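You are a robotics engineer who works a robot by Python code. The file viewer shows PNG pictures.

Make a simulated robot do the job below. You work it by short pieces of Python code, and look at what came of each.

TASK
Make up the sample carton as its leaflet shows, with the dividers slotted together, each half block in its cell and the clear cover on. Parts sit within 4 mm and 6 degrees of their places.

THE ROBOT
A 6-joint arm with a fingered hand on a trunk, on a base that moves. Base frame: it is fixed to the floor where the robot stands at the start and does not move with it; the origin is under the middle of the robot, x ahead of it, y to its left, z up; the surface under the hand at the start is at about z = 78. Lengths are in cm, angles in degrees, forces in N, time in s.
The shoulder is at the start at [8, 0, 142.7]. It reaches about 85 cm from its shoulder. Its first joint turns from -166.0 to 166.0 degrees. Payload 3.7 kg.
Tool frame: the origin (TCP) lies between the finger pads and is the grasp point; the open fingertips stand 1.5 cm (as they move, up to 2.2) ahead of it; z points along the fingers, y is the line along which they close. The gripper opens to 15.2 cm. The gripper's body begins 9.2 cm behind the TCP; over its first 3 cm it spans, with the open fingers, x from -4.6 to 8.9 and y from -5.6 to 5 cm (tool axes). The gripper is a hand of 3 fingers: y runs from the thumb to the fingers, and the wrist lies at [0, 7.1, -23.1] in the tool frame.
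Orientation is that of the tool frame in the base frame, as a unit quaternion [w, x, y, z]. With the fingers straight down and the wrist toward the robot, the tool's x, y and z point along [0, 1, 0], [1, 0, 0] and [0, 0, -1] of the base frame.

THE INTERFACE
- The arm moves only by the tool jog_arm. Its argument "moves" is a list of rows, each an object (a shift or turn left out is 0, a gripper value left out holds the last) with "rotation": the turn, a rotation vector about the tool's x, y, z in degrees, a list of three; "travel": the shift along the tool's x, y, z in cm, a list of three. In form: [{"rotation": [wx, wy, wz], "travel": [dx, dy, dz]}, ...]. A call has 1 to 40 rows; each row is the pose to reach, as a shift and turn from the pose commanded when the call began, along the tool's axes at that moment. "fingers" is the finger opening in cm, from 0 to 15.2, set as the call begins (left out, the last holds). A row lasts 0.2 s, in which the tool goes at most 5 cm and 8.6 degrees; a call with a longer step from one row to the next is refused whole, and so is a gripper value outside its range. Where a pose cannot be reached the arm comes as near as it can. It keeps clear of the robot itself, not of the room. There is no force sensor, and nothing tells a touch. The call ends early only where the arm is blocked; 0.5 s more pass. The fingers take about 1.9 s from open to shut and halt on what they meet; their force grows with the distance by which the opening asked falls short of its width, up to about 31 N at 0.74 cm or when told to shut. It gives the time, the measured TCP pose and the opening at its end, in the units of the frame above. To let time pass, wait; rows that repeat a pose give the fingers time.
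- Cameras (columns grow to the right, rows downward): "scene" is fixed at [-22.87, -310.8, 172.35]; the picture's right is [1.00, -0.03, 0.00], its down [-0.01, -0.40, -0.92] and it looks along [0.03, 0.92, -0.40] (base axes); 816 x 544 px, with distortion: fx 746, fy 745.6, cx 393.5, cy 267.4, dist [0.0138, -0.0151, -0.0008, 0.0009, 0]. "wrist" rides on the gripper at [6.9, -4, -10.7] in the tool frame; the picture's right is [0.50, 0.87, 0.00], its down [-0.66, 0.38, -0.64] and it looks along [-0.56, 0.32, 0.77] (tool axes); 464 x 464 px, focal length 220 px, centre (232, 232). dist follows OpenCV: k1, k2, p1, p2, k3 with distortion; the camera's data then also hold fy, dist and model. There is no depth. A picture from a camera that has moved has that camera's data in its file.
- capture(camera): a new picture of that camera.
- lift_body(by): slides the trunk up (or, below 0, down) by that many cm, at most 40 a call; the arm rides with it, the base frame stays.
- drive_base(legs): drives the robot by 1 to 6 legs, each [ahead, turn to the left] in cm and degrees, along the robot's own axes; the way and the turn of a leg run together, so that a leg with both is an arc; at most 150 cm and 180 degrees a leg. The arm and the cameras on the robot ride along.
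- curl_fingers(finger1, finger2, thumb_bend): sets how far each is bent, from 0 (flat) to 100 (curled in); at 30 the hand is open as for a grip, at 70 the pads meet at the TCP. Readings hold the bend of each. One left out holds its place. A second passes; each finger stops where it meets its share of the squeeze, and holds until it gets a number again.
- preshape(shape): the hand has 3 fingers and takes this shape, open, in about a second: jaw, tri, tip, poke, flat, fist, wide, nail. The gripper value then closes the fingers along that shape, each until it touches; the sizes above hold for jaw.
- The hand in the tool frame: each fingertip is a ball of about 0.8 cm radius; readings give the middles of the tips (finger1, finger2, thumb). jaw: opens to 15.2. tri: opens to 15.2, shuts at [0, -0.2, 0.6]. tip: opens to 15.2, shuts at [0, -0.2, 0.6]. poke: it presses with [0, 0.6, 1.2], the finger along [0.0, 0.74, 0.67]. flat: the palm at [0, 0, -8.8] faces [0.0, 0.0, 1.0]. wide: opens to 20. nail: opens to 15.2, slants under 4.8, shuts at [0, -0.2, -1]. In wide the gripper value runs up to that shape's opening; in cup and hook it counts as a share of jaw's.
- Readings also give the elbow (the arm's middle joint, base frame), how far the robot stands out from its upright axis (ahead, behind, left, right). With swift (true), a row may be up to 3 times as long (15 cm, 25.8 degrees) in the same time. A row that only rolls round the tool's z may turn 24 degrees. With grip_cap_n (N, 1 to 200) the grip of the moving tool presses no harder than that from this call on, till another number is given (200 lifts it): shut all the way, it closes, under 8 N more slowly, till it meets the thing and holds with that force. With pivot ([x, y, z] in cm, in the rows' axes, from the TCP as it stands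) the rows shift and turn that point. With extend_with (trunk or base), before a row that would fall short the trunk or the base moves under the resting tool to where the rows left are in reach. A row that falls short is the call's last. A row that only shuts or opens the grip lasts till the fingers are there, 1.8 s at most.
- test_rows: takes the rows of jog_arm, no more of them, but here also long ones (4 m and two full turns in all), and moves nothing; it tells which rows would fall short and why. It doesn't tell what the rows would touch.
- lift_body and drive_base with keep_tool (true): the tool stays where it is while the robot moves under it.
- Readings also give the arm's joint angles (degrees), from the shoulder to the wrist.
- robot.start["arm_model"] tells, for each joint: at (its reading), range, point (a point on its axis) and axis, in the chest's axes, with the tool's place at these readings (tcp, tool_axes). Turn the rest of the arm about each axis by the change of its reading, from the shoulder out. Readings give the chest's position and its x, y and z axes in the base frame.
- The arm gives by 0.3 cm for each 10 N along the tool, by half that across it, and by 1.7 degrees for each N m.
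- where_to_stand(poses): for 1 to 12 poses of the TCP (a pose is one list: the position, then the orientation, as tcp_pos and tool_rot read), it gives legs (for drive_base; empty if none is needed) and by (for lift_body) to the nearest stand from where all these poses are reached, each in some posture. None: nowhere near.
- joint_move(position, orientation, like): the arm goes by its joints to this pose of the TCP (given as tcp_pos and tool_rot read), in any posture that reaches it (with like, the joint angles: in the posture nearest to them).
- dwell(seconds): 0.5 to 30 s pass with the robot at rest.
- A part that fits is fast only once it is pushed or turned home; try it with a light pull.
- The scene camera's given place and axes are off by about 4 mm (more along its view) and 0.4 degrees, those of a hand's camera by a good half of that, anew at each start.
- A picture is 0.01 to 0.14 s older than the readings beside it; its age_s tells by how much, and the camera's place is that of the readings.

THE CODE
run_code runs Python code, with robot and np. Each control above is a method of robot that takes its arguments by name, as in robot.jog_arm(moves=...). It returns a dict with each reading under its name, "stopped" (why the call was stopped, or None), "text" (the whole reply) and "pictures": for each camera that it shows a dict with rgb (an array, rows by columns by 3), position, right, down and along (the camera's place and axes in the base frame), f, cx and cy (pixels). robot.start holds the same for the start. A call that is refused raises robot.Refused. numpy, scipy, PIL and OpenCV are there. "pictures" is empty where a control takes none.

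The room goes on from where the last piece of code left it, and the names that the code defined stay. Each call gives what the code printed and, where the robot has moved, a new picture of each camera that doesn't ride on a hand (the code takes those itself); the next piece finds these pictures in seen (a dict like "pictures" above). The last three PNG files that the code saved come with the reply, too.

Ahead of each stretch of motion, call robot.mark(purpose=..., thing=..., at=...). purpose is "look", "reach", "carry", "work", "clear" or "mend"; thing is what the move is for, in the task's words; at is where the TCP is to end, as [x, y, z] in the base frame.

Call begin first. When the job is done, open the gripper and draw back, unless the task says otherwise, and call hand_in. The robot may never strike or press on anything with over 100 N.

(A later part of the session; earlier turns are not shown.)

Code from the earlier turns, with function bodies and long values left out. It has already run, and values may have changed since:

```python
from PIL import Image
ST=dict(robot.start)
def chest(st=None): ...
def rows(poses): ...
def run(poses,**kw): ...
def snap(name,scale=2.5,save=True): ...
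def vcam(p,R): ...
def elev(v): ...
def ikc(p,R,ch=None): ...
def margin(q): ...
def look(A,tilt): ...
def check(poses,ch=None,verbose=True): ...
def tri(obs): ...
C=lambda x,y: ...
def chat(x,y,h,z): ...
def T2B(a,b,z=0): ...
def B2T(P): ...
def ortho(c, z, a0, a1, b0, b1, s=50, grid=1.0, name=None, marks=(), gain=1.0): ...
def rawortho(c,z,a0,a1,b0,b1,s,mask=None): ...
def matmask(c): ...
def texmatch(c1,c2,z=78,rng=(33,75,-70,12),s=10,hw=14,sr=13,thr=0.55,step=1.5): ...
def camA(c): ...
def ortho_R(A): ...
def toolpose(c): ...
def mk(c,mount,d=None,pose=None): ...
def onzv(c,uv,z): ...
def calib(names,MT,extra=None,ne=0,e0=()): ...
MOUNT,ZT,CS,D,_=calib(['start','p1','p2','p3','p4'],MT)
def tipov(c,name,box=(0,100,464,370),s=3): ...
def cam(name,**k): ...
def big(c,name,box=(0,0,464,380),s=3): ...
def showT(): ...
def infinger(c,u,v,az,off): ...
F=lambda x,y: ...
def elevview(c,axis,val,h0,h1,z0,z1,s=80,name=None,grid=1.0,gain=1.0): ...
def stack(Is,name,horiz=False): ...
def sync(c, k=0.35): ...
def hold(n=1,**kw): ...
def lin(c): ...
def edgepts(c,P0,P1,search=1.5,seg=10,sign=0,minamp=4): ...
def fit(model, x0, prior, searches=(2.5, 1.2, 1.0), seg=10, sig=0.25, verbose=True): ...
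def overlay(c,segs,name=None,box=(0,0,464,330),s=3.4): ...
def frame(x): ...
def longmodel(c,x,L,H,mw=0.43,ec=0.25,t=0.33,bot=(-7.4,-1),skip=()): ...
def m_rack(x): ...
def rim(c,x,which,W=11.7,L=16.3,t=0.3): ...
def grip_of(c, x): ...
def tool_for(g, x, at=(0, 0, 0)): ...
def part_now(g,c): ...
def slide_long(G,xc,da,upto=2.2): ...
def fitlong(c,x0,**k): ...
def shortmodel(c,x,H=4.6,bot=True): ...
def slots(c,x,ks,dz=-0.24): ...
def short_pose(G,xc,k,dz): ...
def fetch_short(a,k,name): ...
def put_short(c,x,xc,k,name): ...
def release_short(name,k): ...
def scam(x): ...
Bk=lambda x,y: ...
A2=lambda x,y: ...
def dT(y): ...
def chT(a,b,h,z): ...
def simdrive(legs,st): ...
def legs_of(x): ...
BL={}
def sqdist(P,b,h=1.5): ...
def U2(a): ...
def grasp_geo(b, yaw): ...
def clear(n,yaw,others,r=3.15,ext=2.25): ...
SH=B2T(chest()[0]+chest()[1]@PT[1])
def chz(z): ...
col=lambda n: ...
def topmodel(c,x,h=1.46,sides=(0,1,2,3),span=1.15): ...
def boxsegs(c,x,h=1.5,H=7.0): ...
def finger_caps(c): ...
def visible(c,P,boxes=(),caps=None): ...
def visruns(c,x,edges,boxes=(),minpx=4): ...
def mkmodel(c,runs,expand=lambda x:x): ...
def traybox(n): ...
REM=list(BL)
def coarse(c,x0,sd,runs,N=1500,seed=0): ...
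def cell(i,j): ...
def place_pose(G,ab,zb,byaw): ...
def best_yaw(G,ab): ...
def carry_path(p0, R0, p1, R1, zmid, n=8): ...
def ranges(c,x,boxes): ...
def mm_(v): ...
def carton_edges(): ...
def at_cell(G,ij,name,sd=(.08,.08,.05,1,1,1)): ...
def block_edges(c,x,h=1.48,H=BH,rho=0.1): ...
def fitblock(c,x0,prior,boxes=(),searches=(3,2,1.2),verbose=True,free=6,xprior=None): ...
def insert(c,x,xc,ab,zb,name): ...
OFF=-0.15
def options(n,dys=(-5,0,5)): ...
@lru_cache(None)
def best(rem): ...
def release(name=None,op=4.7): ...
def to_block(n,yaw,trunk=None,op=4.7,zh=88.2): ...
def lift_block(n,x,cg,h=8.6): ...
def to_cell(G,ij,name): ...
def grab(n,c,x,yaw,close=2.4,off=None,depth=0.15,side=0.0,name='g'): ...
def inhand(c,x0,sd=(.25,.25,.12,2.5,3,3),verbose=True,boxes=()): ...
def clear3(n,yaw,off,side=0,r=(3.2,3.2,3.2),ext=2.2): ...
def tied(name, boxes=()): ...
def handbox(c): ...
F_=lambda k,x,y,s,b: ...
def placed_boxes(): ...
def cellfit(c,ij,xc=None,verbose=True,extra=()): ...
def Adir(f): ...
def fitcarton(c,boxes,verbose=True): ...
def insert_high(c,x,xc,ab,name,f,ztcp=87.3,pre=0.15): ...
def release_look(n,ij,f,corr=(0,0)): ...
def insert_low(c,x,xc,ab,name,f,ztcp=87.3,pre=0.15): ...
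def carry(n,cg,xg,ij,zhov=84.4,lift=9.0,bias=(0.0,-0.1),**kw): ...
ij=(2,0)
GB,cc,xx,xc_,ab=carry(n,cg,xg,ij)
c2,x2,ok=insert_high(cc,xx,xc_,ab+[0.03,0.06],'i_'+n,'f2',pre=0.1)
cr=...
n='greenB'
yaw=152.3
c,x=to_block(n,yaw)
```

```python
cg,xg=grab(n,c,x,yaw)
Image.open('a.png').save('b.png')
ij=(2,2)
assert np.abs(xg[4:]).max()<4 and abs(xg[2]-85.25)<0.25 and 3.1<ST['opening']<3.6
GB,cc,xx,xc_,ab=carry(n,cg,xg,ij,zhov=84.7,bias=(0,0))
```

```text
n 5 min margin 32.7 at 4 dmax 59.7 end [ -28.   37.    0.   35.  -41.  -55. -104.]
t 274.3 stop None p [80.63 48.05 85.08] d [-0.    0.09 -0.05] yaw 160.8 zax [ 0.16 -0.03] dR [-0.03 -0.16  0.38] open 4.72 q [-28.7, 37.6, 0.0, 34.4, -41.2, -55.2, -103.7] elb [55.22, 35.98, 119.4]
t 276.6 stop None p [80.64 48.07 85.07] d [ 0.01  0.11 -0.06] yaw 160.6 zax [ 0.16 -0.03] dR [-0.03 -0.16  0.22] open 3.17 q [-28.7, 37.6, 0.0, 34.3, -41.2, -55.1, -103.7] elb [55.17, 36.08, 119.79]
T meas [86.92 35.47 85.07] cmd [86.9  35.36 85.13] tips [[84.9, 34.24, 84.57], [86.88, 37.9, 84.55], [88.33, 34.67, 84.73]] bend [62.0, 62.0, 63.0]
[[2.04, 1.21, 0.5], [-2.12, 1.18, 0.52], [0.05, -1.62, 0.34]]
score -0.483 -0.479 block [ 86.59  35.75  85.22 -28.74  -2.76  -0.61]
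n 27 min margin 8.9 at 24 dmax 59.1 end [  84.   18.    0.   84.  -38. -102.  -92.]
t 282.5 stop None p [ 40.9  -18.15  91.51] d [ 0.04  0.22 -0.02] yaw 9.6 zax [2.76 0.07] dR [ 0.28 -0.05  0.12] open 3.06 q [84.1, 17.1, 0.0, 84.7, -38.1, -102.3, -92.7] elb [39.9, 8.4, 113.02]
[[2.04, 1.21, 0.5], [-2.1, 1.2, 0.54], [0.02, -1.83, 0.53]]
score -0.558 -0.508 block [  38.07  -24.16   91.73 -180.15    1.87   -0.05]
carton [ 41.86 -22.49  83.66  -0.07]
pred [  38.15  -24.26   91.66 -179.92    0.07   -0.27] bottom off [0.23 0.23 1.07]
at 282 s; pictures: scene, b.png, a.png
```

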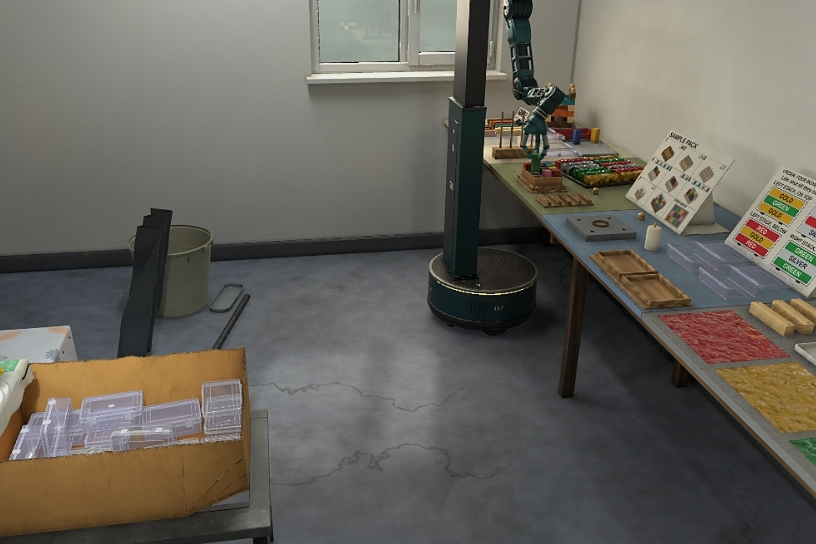

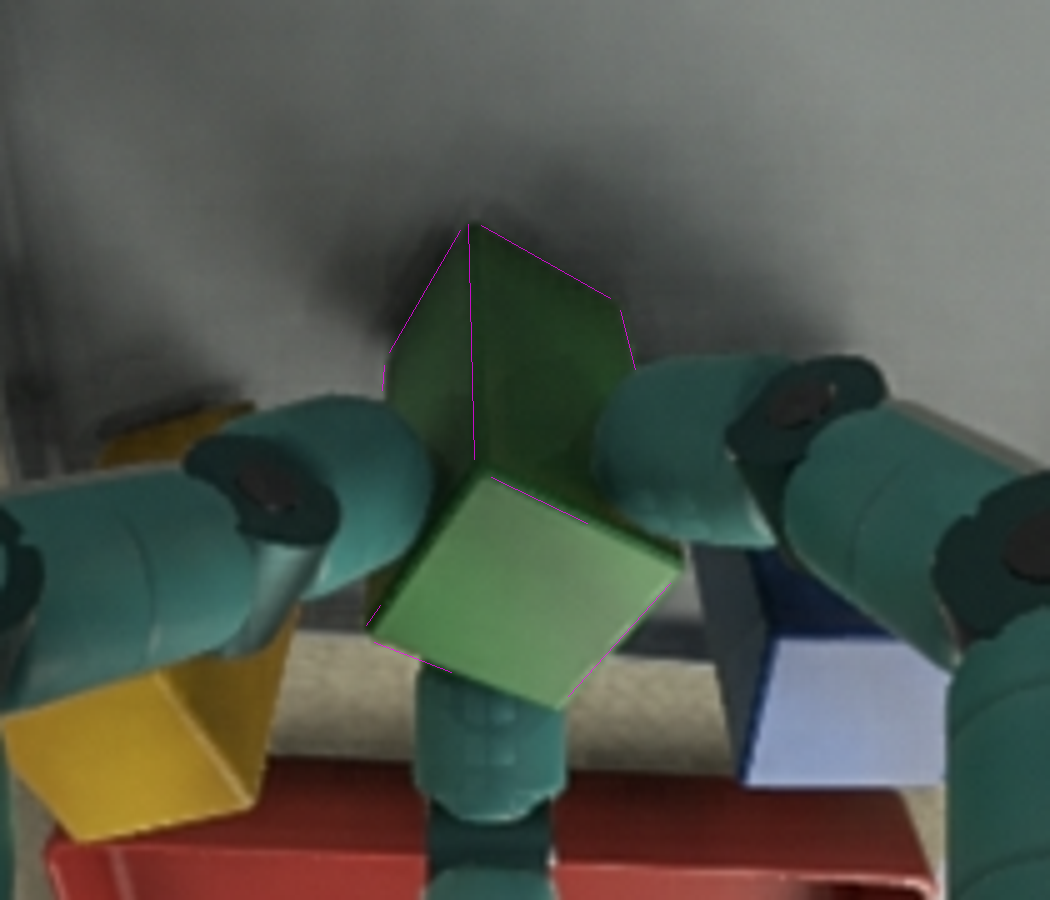

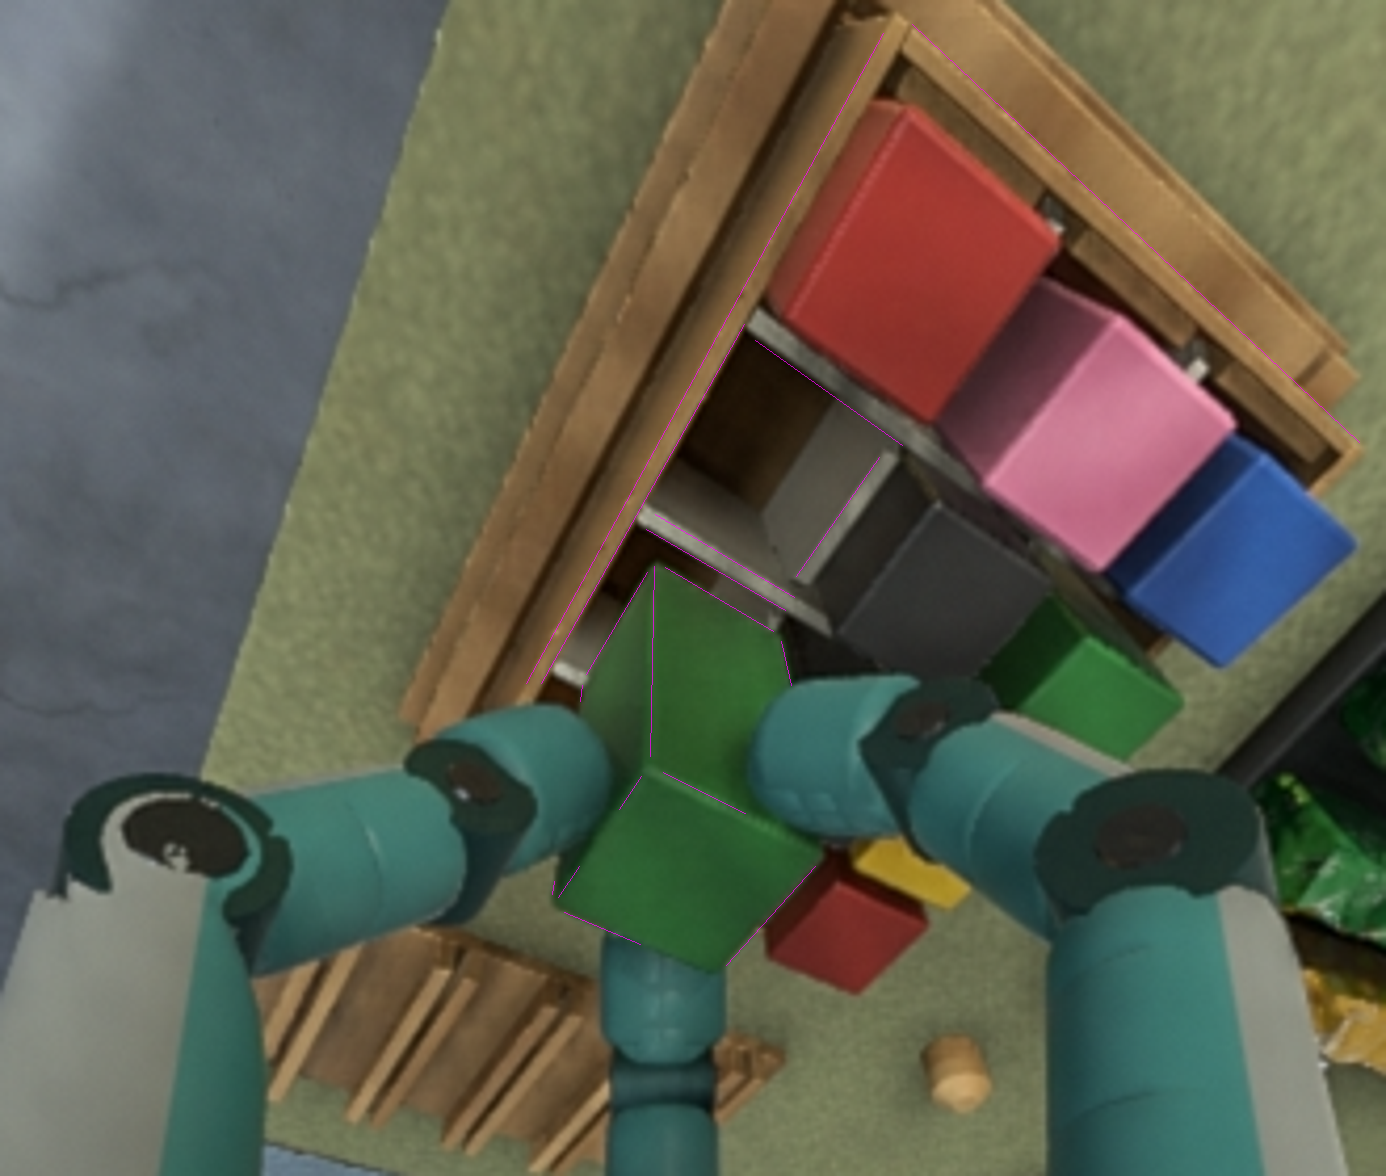

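```python
c2,x2,ok=insert_high(cc,xx,xc_,ab,'i_'+n,'th',pre=0.05)
print(ok)
if ok: cr,xr_=release_look(n,ij,'th')
```

```text
t 284.4 stop None p [ 40.9  -18.44  87.46] d [0.04 0.01 0.14] yaw 9.6 zax [ 1.04 -0.73] dR [-0.46 -0.15 -0.06] open 3.07 q [83.1, 17.6, 0.0, 74.5, -39.1, -95.1, -85.8] elb [40.31, 8.12, 112.89]
pred [ 38.11 -24.43  87.66 179.86   0.06   0.44] now [ 38.11 -24.46  87.66 180.08   0.06   0.32] dz 0.14 found 1.0 off [ 0.05 -0.08]
True
t 285.9 stop None p [ 40.71 -18.54  88.83] d [ 0.07 -0.05  0.01] yaw 9.6 zax [ 0.95 -0.65] dR [-0.39 -0.06 -0.06] open 4.84 q [83.5, 17.4, 0.0, 78.0, -39.4, -97.4, -88.2] elb [39.79, 8.21, 113.01]
carton [ 41.91 -22.5   83.65  -0.02]
(2, 2) off [ 0.2  -0.23  0.09] yaw 0.6 score -0.544 nseg 6
at 286 s; pictures: scene, b.png, a.png
```

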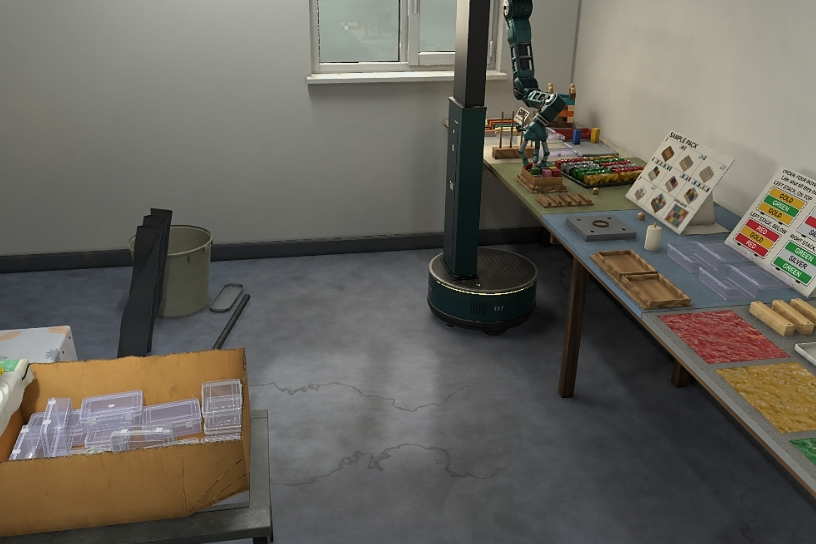

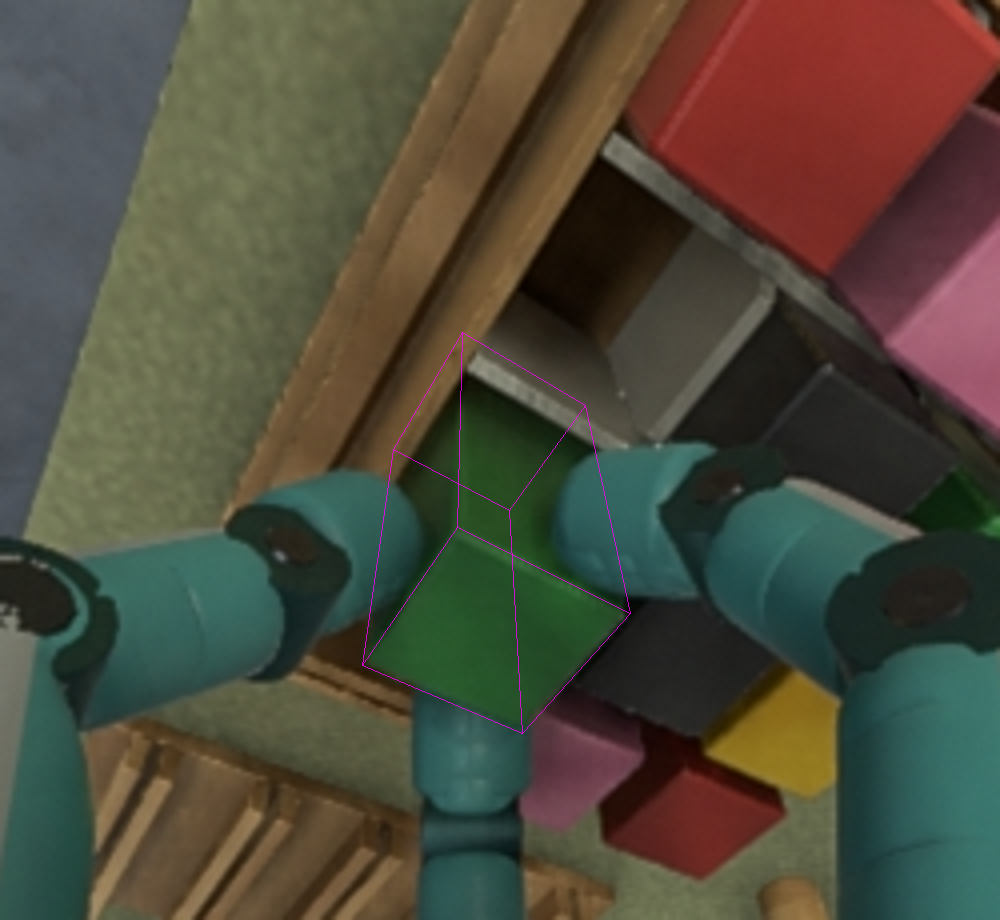

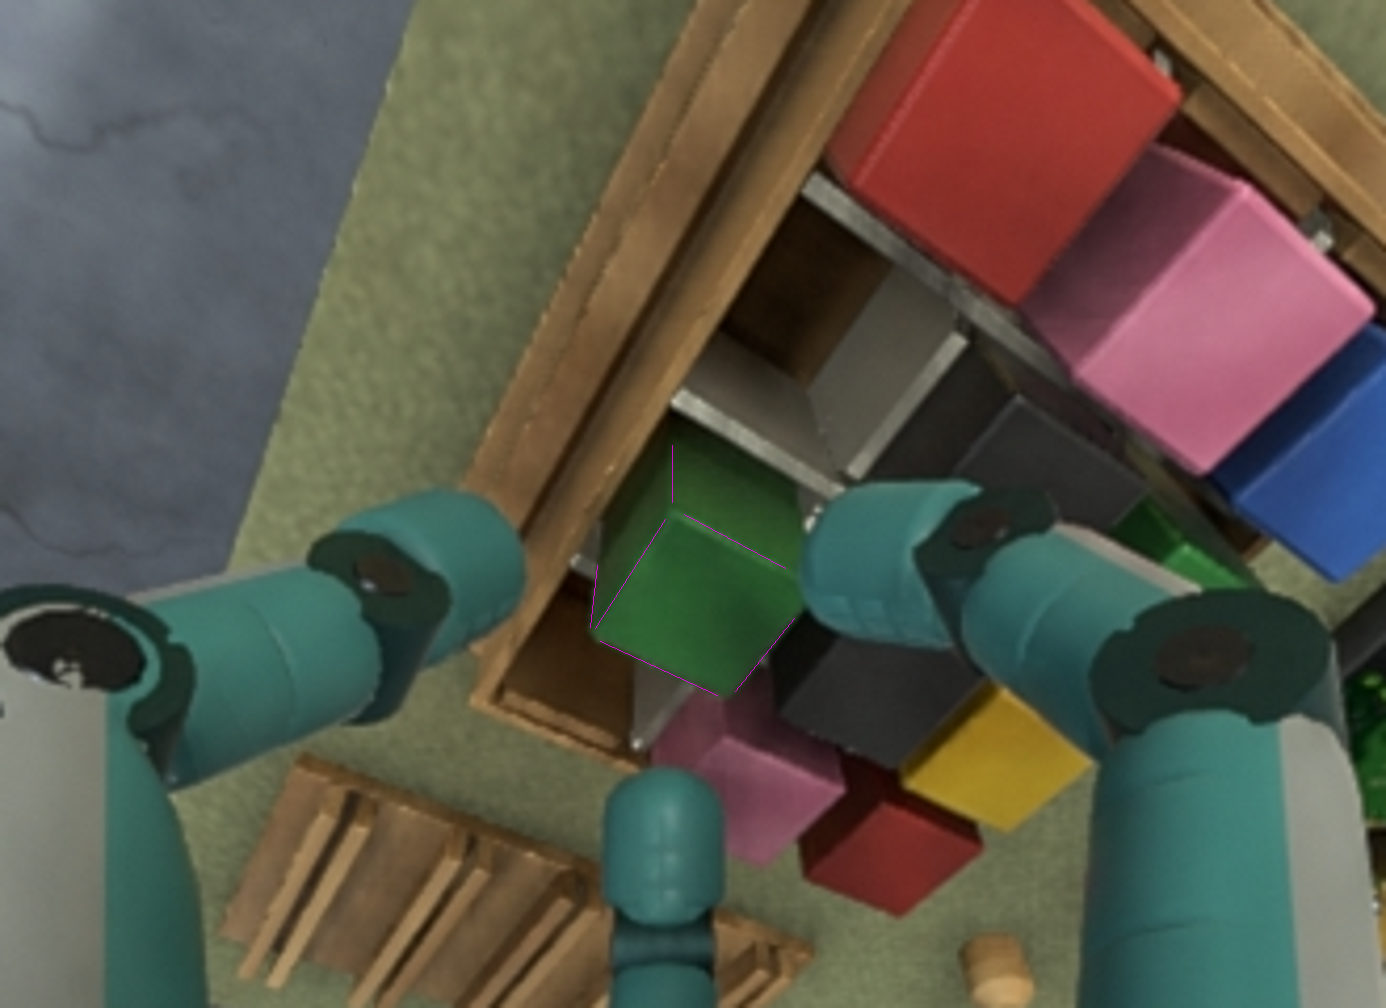

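```python
n='blueB'; yaw=152.1
print(clear3(n,yaw,OFF))
sync(cr,0.5)
c,x=to_block(n,yaw)
```

```text
{'f1': ('yellowB', 10.53, 'own', 0.42), 'f2': ('yellowB', 7.37, 'own', 1.0), 'th': ('yellowB', 4.46, 'own', 0.42)}
n 23 min margin 15.0 at 1 dmax 55.4 end [ -34.   26.    0.   62.  -37.  -72. -111.]
t 290.9 stop None p [75.57 49.47 88.24] d [ 0.23 -0.06  0.04] yaw 160.5 zax [-0.07  0.09] dR [ 0.09  0.07 -0.24] open 4.73 q [-34.3, 26.7, 0.0, 61.6, -37.0, -71.6, -110.4] elb [49.92, 34.05, 115.81]
block [81.95 37.48 85.21  1.49] was [81.91 37.56  2.06] tcp [82.06 37.61 88.23]
at 291 s; pictures: scene, b.png
```

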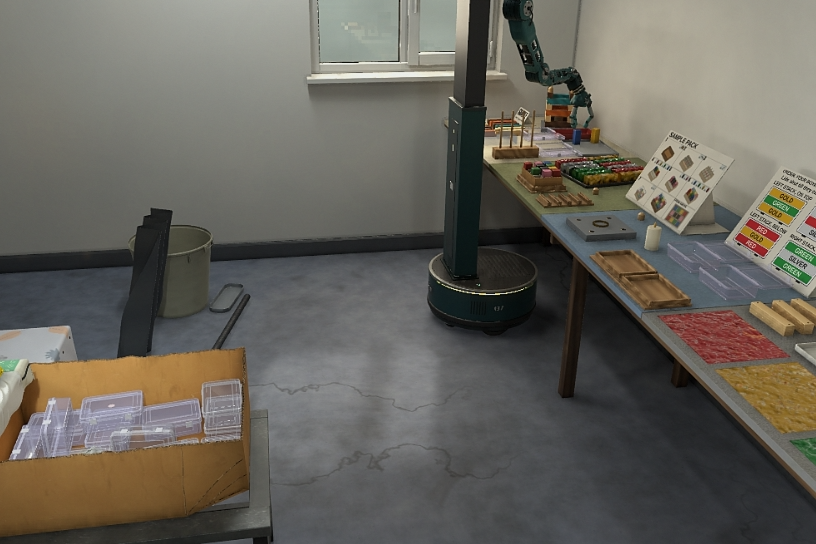

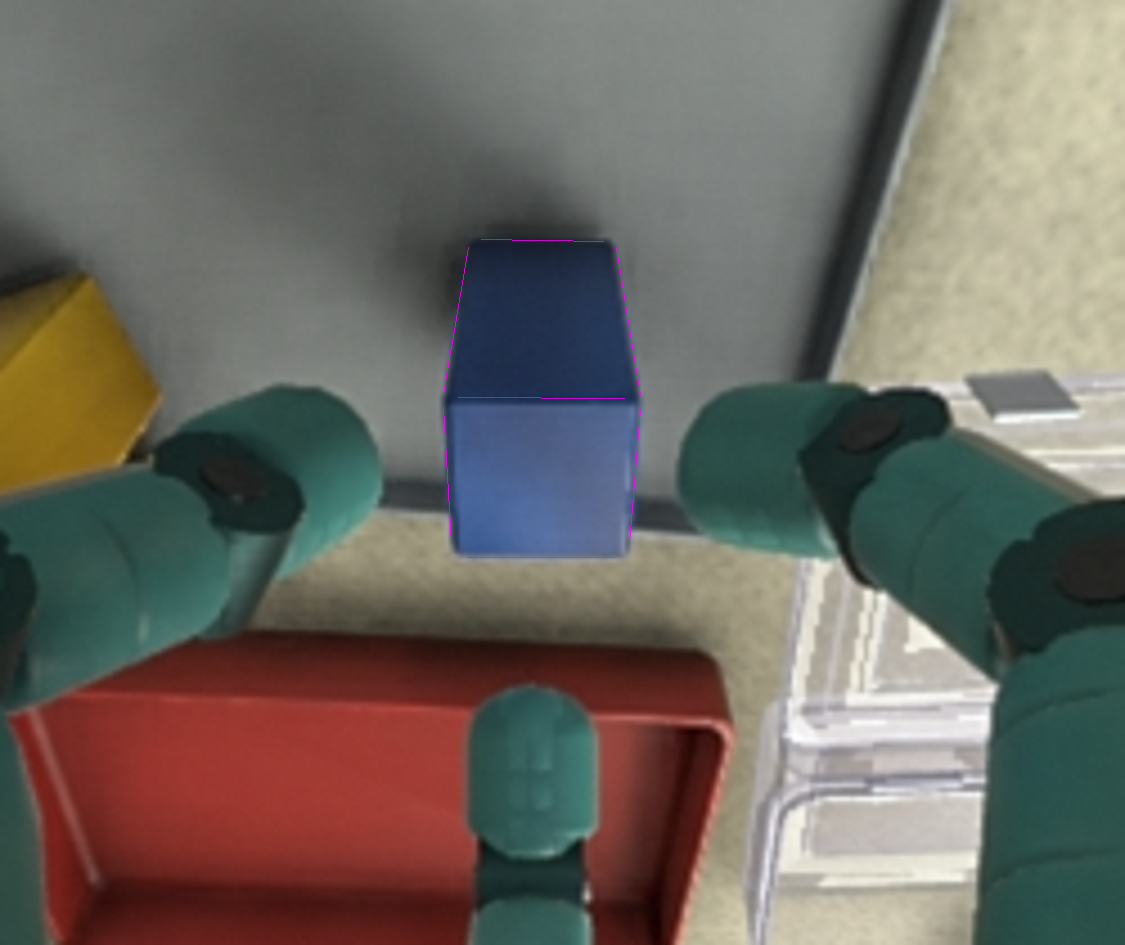

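```python
cg,xg=grab(n,c,x,yaw)
Image.open('a.png').save('b.png')
ij=(2,3)
assert np.abs(xg[4:]).max()<4 and abs(xg[2]-85.25)<0.25 and 3.1<ST['opening']<3.6
GB,cc,xx,xc_,ab=carry(n,cg,xg,ij,zhov=84.6,bias=(0.1,-0.05))
```

```text
n 5 min margin 44.1 at 0 dmax 57.4 end [ -34.   28.    0.   52.  -39.  -65. -105.]
t 292.4 stop None p [75.34 49.47 85.17] d [-0.05  0.01  0.08] yaw 160.5 zax [-0.07  0.09] dR [0.09 0.07 0.16] open 4.73 q [-34.3, 28.0, 0.0, 52.3, -39.0, -65.4, -105.0] elb [50.51, 34.79, 116.1]
t 293.8 stop None p [75.33 49.47 85.14] d [-0.06  0.01  0.05] yaw 160.5 zax [-0.07  0.09] dR [0.09 0.07 0.16] open 3.09 q [-34.3, 28.0, 0.0, 52.3, -39.0, -65.3, -104.9] elb [50.51, 34.79, 116.1]
T meas [81.88 37.65 85.14] cmd [81.94 37.63 85.09] tips [[79.86, 36.39, 84.6], [81.79, 39.64, 84.63], [84.02, 36.6, 84.52]] bend [62.0, 65.0, 62.0]
[[2.06, 1.19, 0.54], [-1.71, 1.02, 0.51], [-0.08, -2.38, 0.62]]
score -0.695 -0.69 block [81.9  37.52 85.19  1.04  0.81  0.42]
Traceback (most recent call last):
  File "code112", line 4, in <module>
    assert np.abs(xg[4:]).max()<4 and abs(xg[2]-85.25)<0.25 and 3.1<ST['opening']<3.6
           ^^^^^^^^^^^^^^^^^^^^^^^^^^^^^^^^^^^^^^^^^^^^^^^^^^^^^^^^^^^^^^^^^^^^^^^^^^
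AssertionError
at 294 s; pictures: scene, a.png, b.png
```

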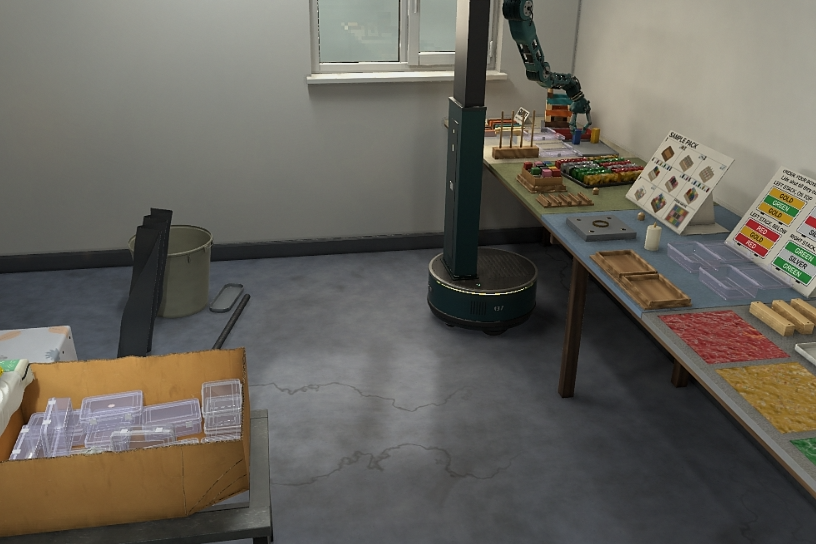

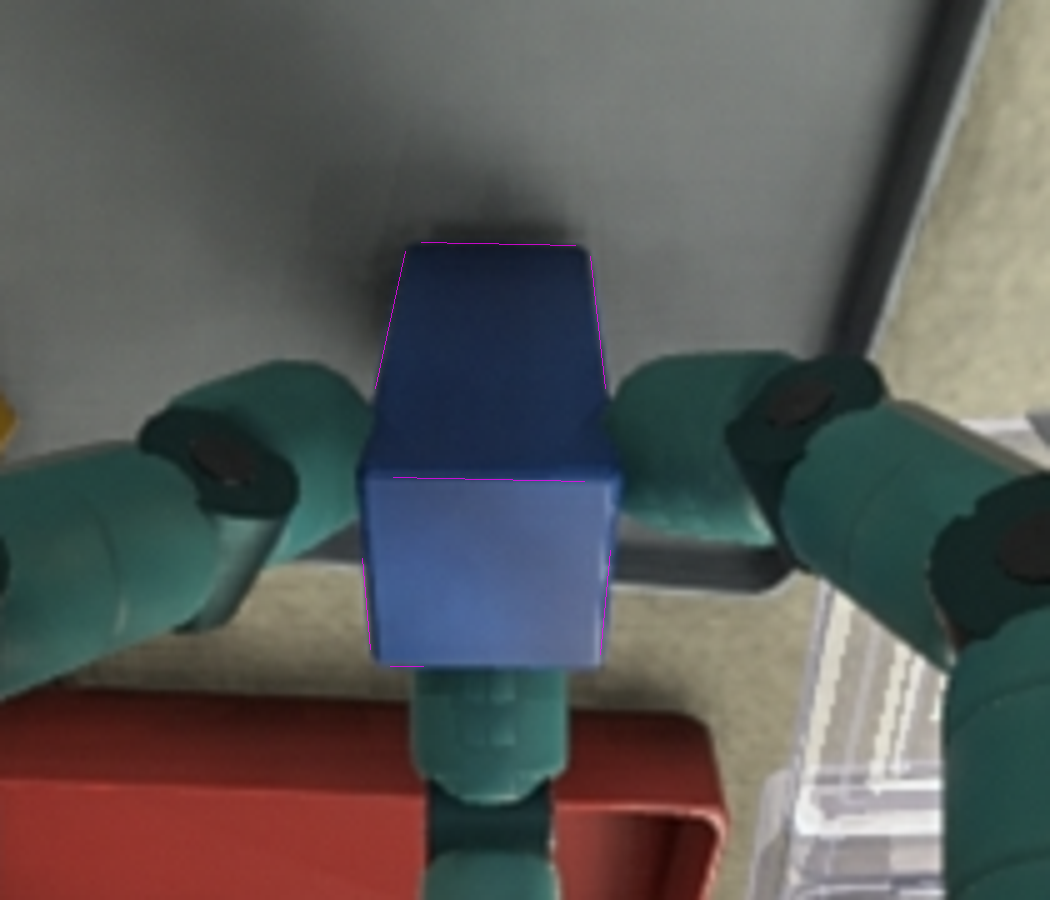

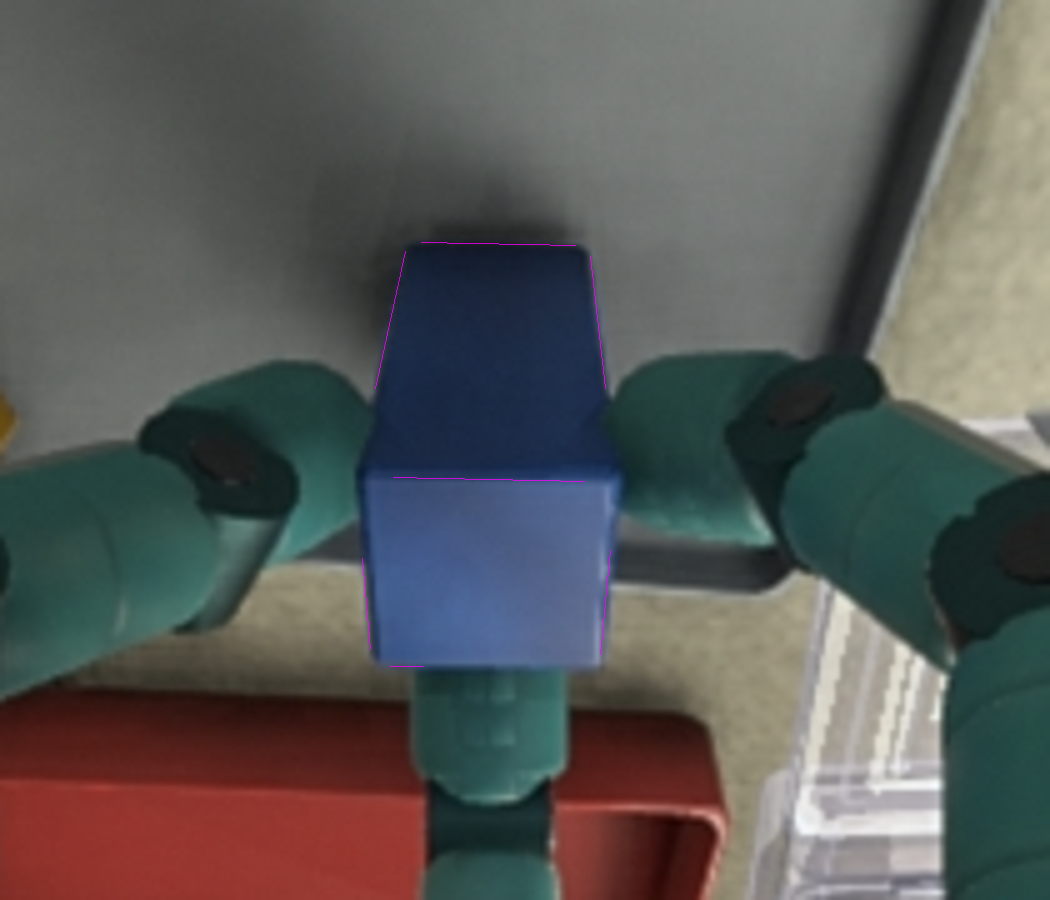

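```python
GB,cc,xx,xc_,ab=carry(n,cg,xg,ij,zhov=84.6,bias=(0.1,-0.05))
```

```text
n 27 min margin 25.0 at 24 dmax 56.6 end [  87.   13.    0.   89.  -23.  -68. -145.]
t 299.7 stop None p [ 41.92 -22.02  91.62] d [-0.06  0.13  0.14] yaw 69.5 zax [-0.14 -0.79] dR [ 0.06 -0.06  0.09] open 3.13 q [86.7, 12.6, 0.0, 90.4, -22.5, -68.5, -145.3] elb [38.74, 10.78, 112.27]
[[2.06, 1.19, 0.54], [-1.71, 1.02, 0.51], [-0.06, -2.29, 0.6]]
score -0.736 -0.735 block [ 37.99 -28.02  91.74 -89.8   -1.69  -0.73]
carton [ 41.91 -22.52  83.66  -0.15]
pred [ 38.12 -28.09  91.63 -89.86   0.02  -0.02] bottom off [-0.19 -0.01  1.08]
at 300 s; pictures: scene, a.png
```

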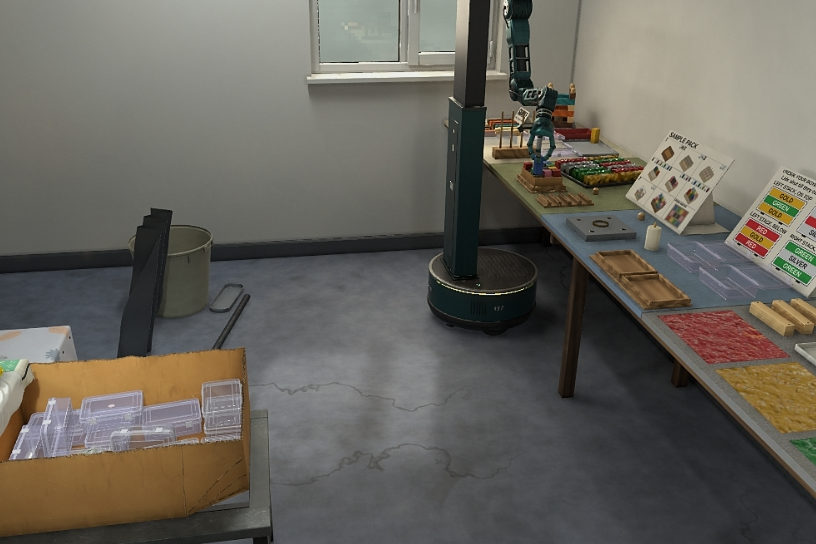

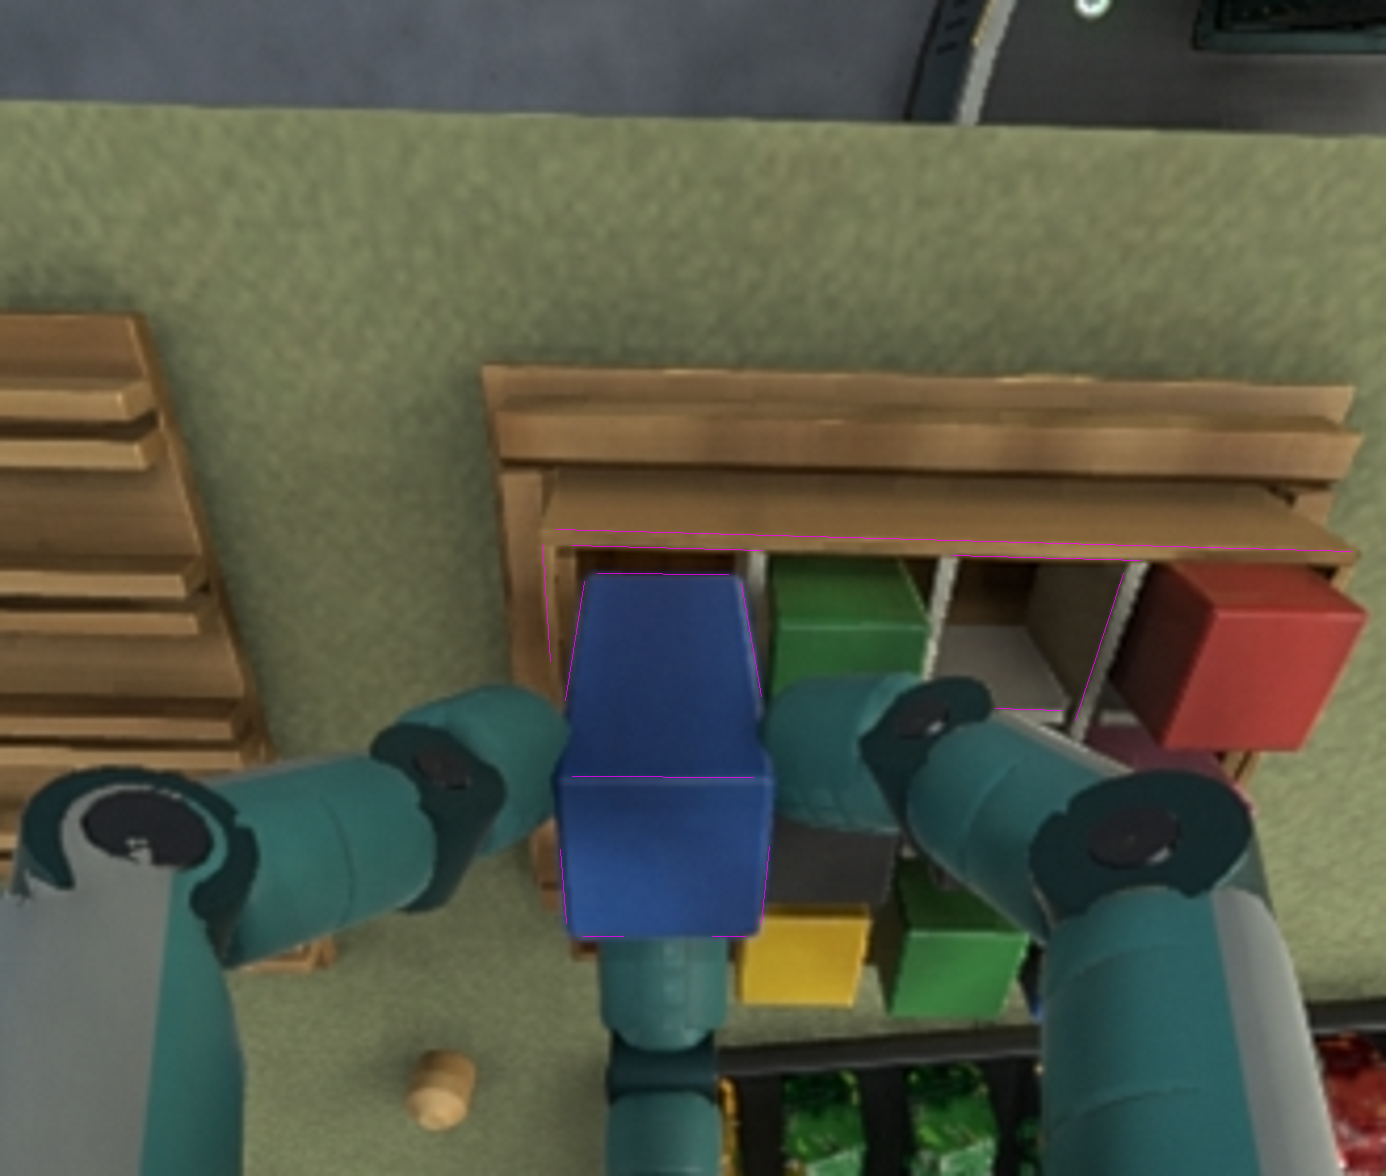

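```python
c2,x2,ok=insert_high(cc,xx,xc_,ab,'i_'+n,'f2',pre=0.05)
print(ok)
if ok: cr,xr_=release_look(n,ij,'f2')
```

```text
t 301.6 stop None p [ 42.08 -22.15  87.57] d [0.02 0.02 0.25] yaw 69.0 zax [0.13 0.68] dR [-0.27  0.12 -0.18] open 3.23 q [86.8, 14.3, 0.0, 79.7, -23.3, -61.9, -141.7] elb [38.91, 9.85, 112.02]
pred [ 38.18 -28.26  87.77 -90.29  -0.17  -0.11] now [ 38.25 -28.29  87.77 -91.22   0.09  -0.24] dz 0.25 found 1.0 off [ 0.16 -0.08]
True
t 303.0 stop None p [ 42.27 -22.04  88.96] d [-0.01  0.09  0.14] yaw 69.1 zax [0.26 0.77] dR [-0.18 -0.02 -0.06] open 4.72 q [86.5, 14.0, 0.0, 83.3, -22.7, -65.0, -142.8] elb [38.87, 9.96, 112.4]
carton [ 41.91 -22.29  83.66   0.21]
(2, 3) off [-0.12 -0.18  0.02] yaw 4.1 score -0.68 nseg 6
at 303 s; pictures: scene, b.png, a.png
```

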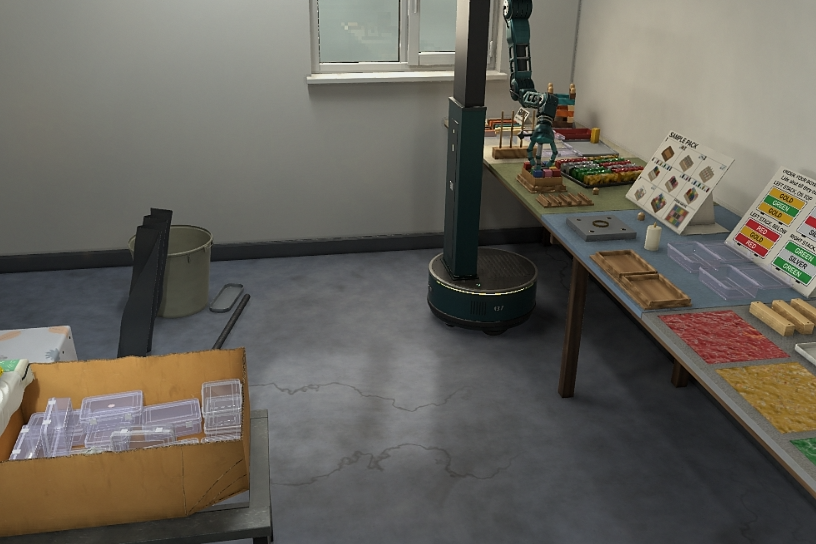

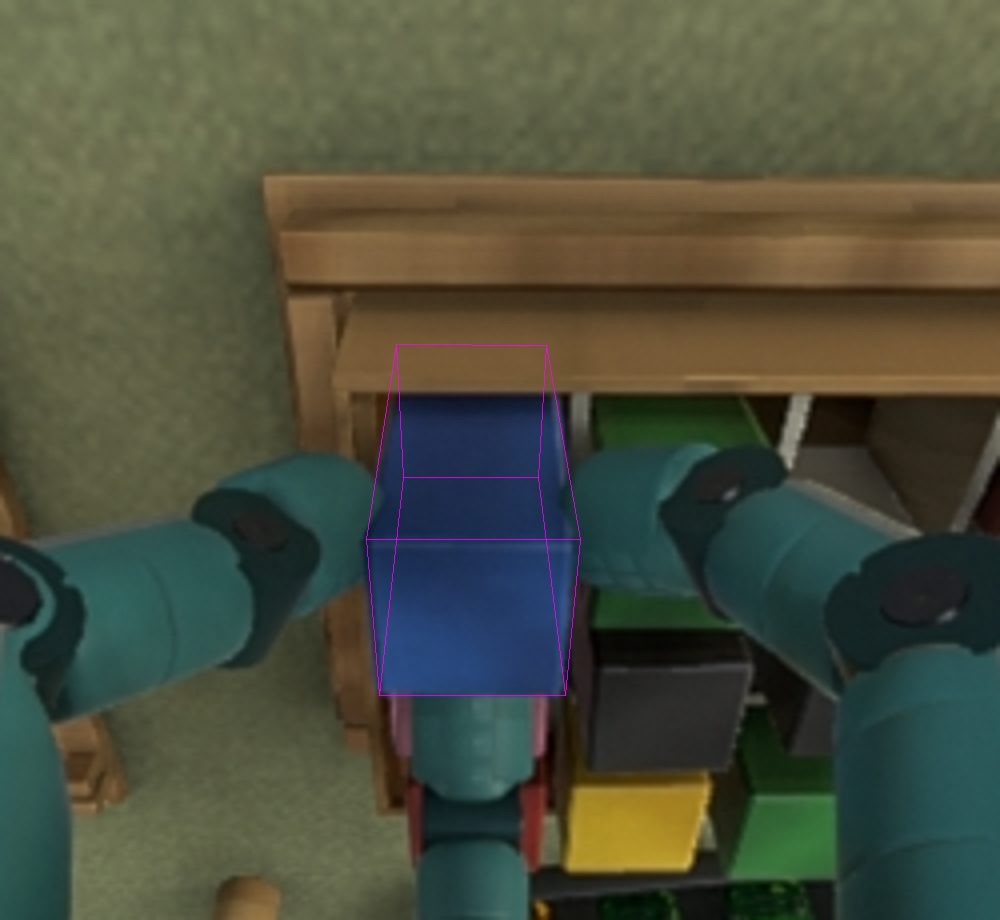

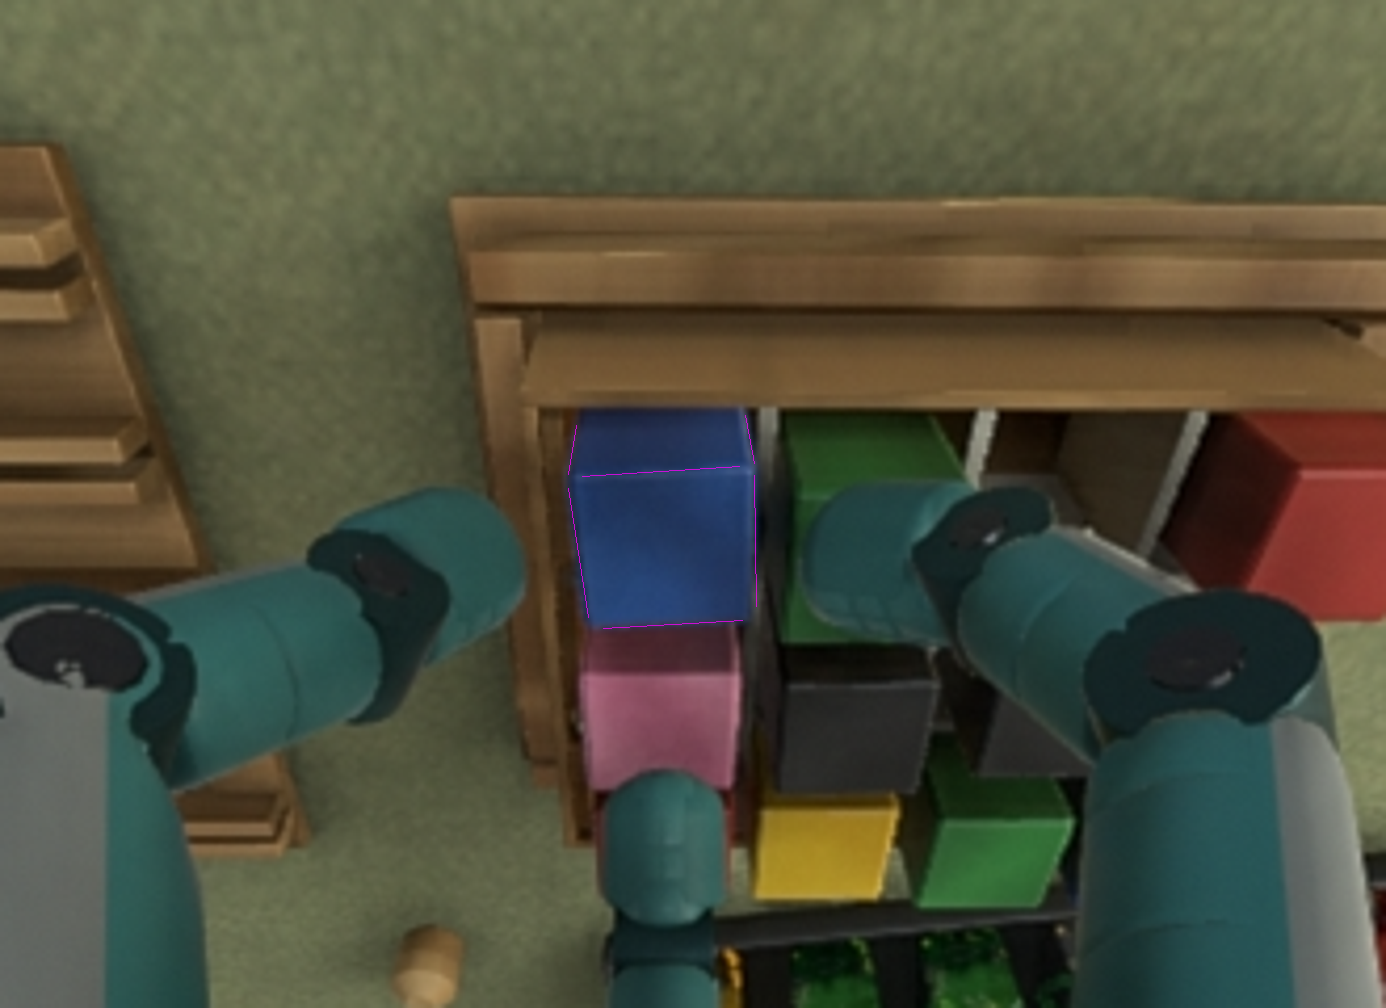

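```python
n='yellowB'; yaw=169.5
f,t=grasp_geo(BL[n],yaw)
for zt in (137.5,137,136.5):
    q,d=ikc(T2B(*t,85.1),dT(yaw),chz(zt)); print(zt,q.round(),d,margin(q))
print(chest()[0])
sync(cr,0.5)
c,x=to_block(n,yaw,137.0)
```

```text
137.5 [ -28.   45.    0.   35.  -31.  -51. -128.] 59.68623781542342 32.74913393162878
137 [ -28.   45.    0.   37.  -30.  -53. -129.] 59.442077308621975 35.15590540582564
136.5 [ -28.   44.    0.   39.  -30.  -54. -130.] 59.20113280161202 37.315060830935
[ 28.5   20.17 144.53]
n 24 min margin 27.7 at 1 dmax 58.0 end [ -28.   43.    0.   48.  -27.  -61. -134.]
t 308.8 stop None p [85.17 52.21 95.65] d [ 0.04 -0.12 -0.08] yaw 177.7 zax [0.17 0.16] dR [ 0.16 -0.16 -0.37] open 4.71 q [-27.6, 42.8, 0.0, 48.1, -27.7, -60.6, -133.8] elb [57.16, 36.72, 121.71]
t 310.3 stop None p [85.22 52.29 88.36] d [ 0.09 -0.04  0.16] yaw 177.7 zax [0.17 0.16] dR [ 0.16 -0.16 -0.37] open 4.71 q [-27.6, 42.8, 0.0, 48.2, -27.7, -60.7, -133.9] elb [57.04, 36.88, 114.17]
block [92.11 38.84 85.32 20.09] was [92.05 38.87 19.46] tcp [92.08 38.84 88.25]
at 310 s; pictures: scene, b.png
```

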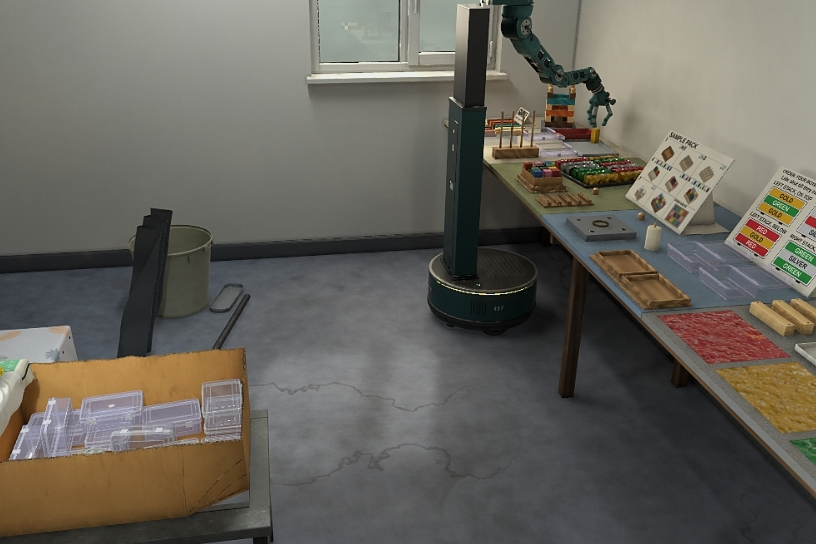

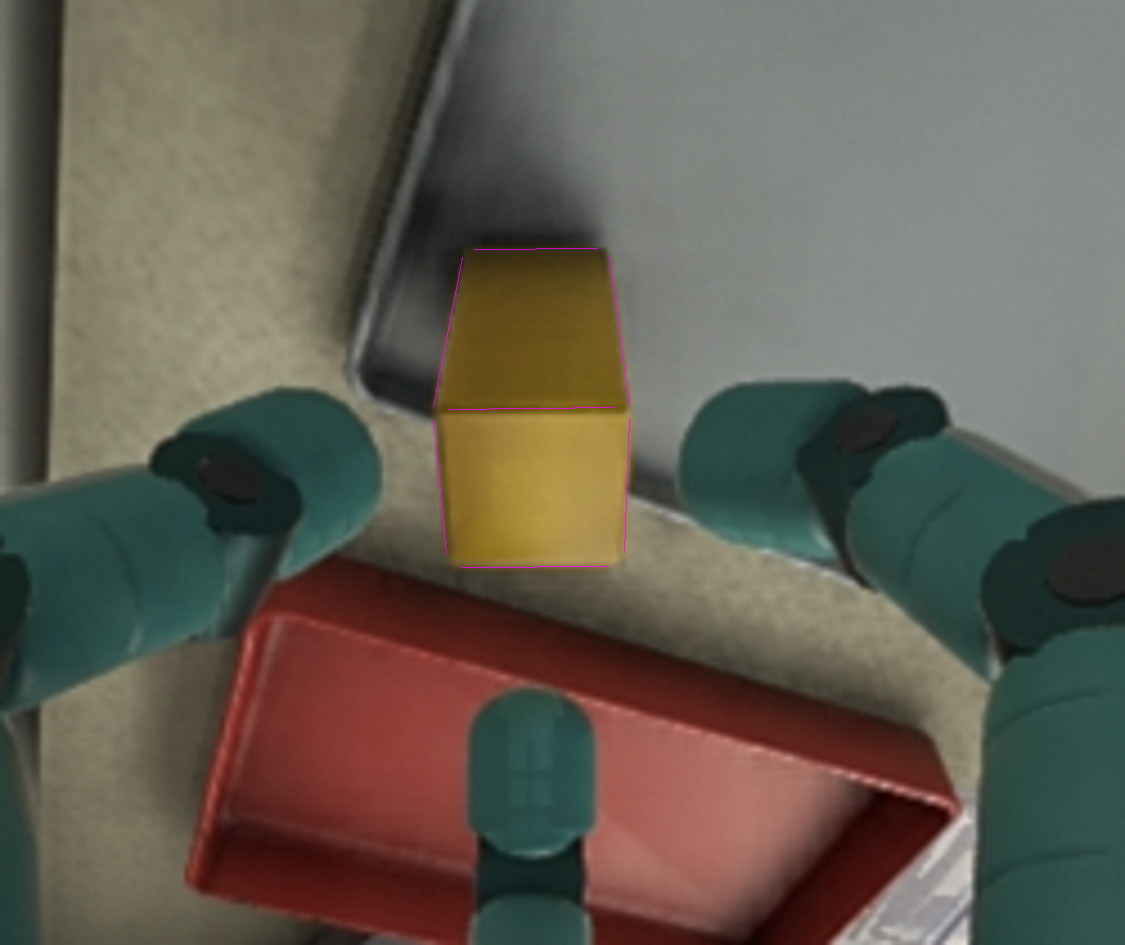

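```python
u1=np.array([955,805])/4.5+[110,90]; u2=np.array([728,728])/4.5+[110,90]; u3=np.array([890,792])/4.5+[110,90]
try:
    P=tri([(CS['h_yellowB'],u1),(CS['h_blueB'],u2),(CS['h_greenB'],u3)]); print(P)
except Exception as e: print(e)
```

```text
not enough values to unpack (expected 3, got 2)
at 310 s; pictures: none, as the robot has not moved
```

```python
P,res=tri([(CS['h_yellowB'],*u1),(CS['h_blueB'],*u2),(CS['h_greenB'],*u3)]); print(B2T(P),res)
```

```text
[76.79 47.36 80.63] [[0.1, 0.8], [0.1, -0.3], [-0.4, -0.5]]
at 310 s; pictures: none, as the robot has not moved
```

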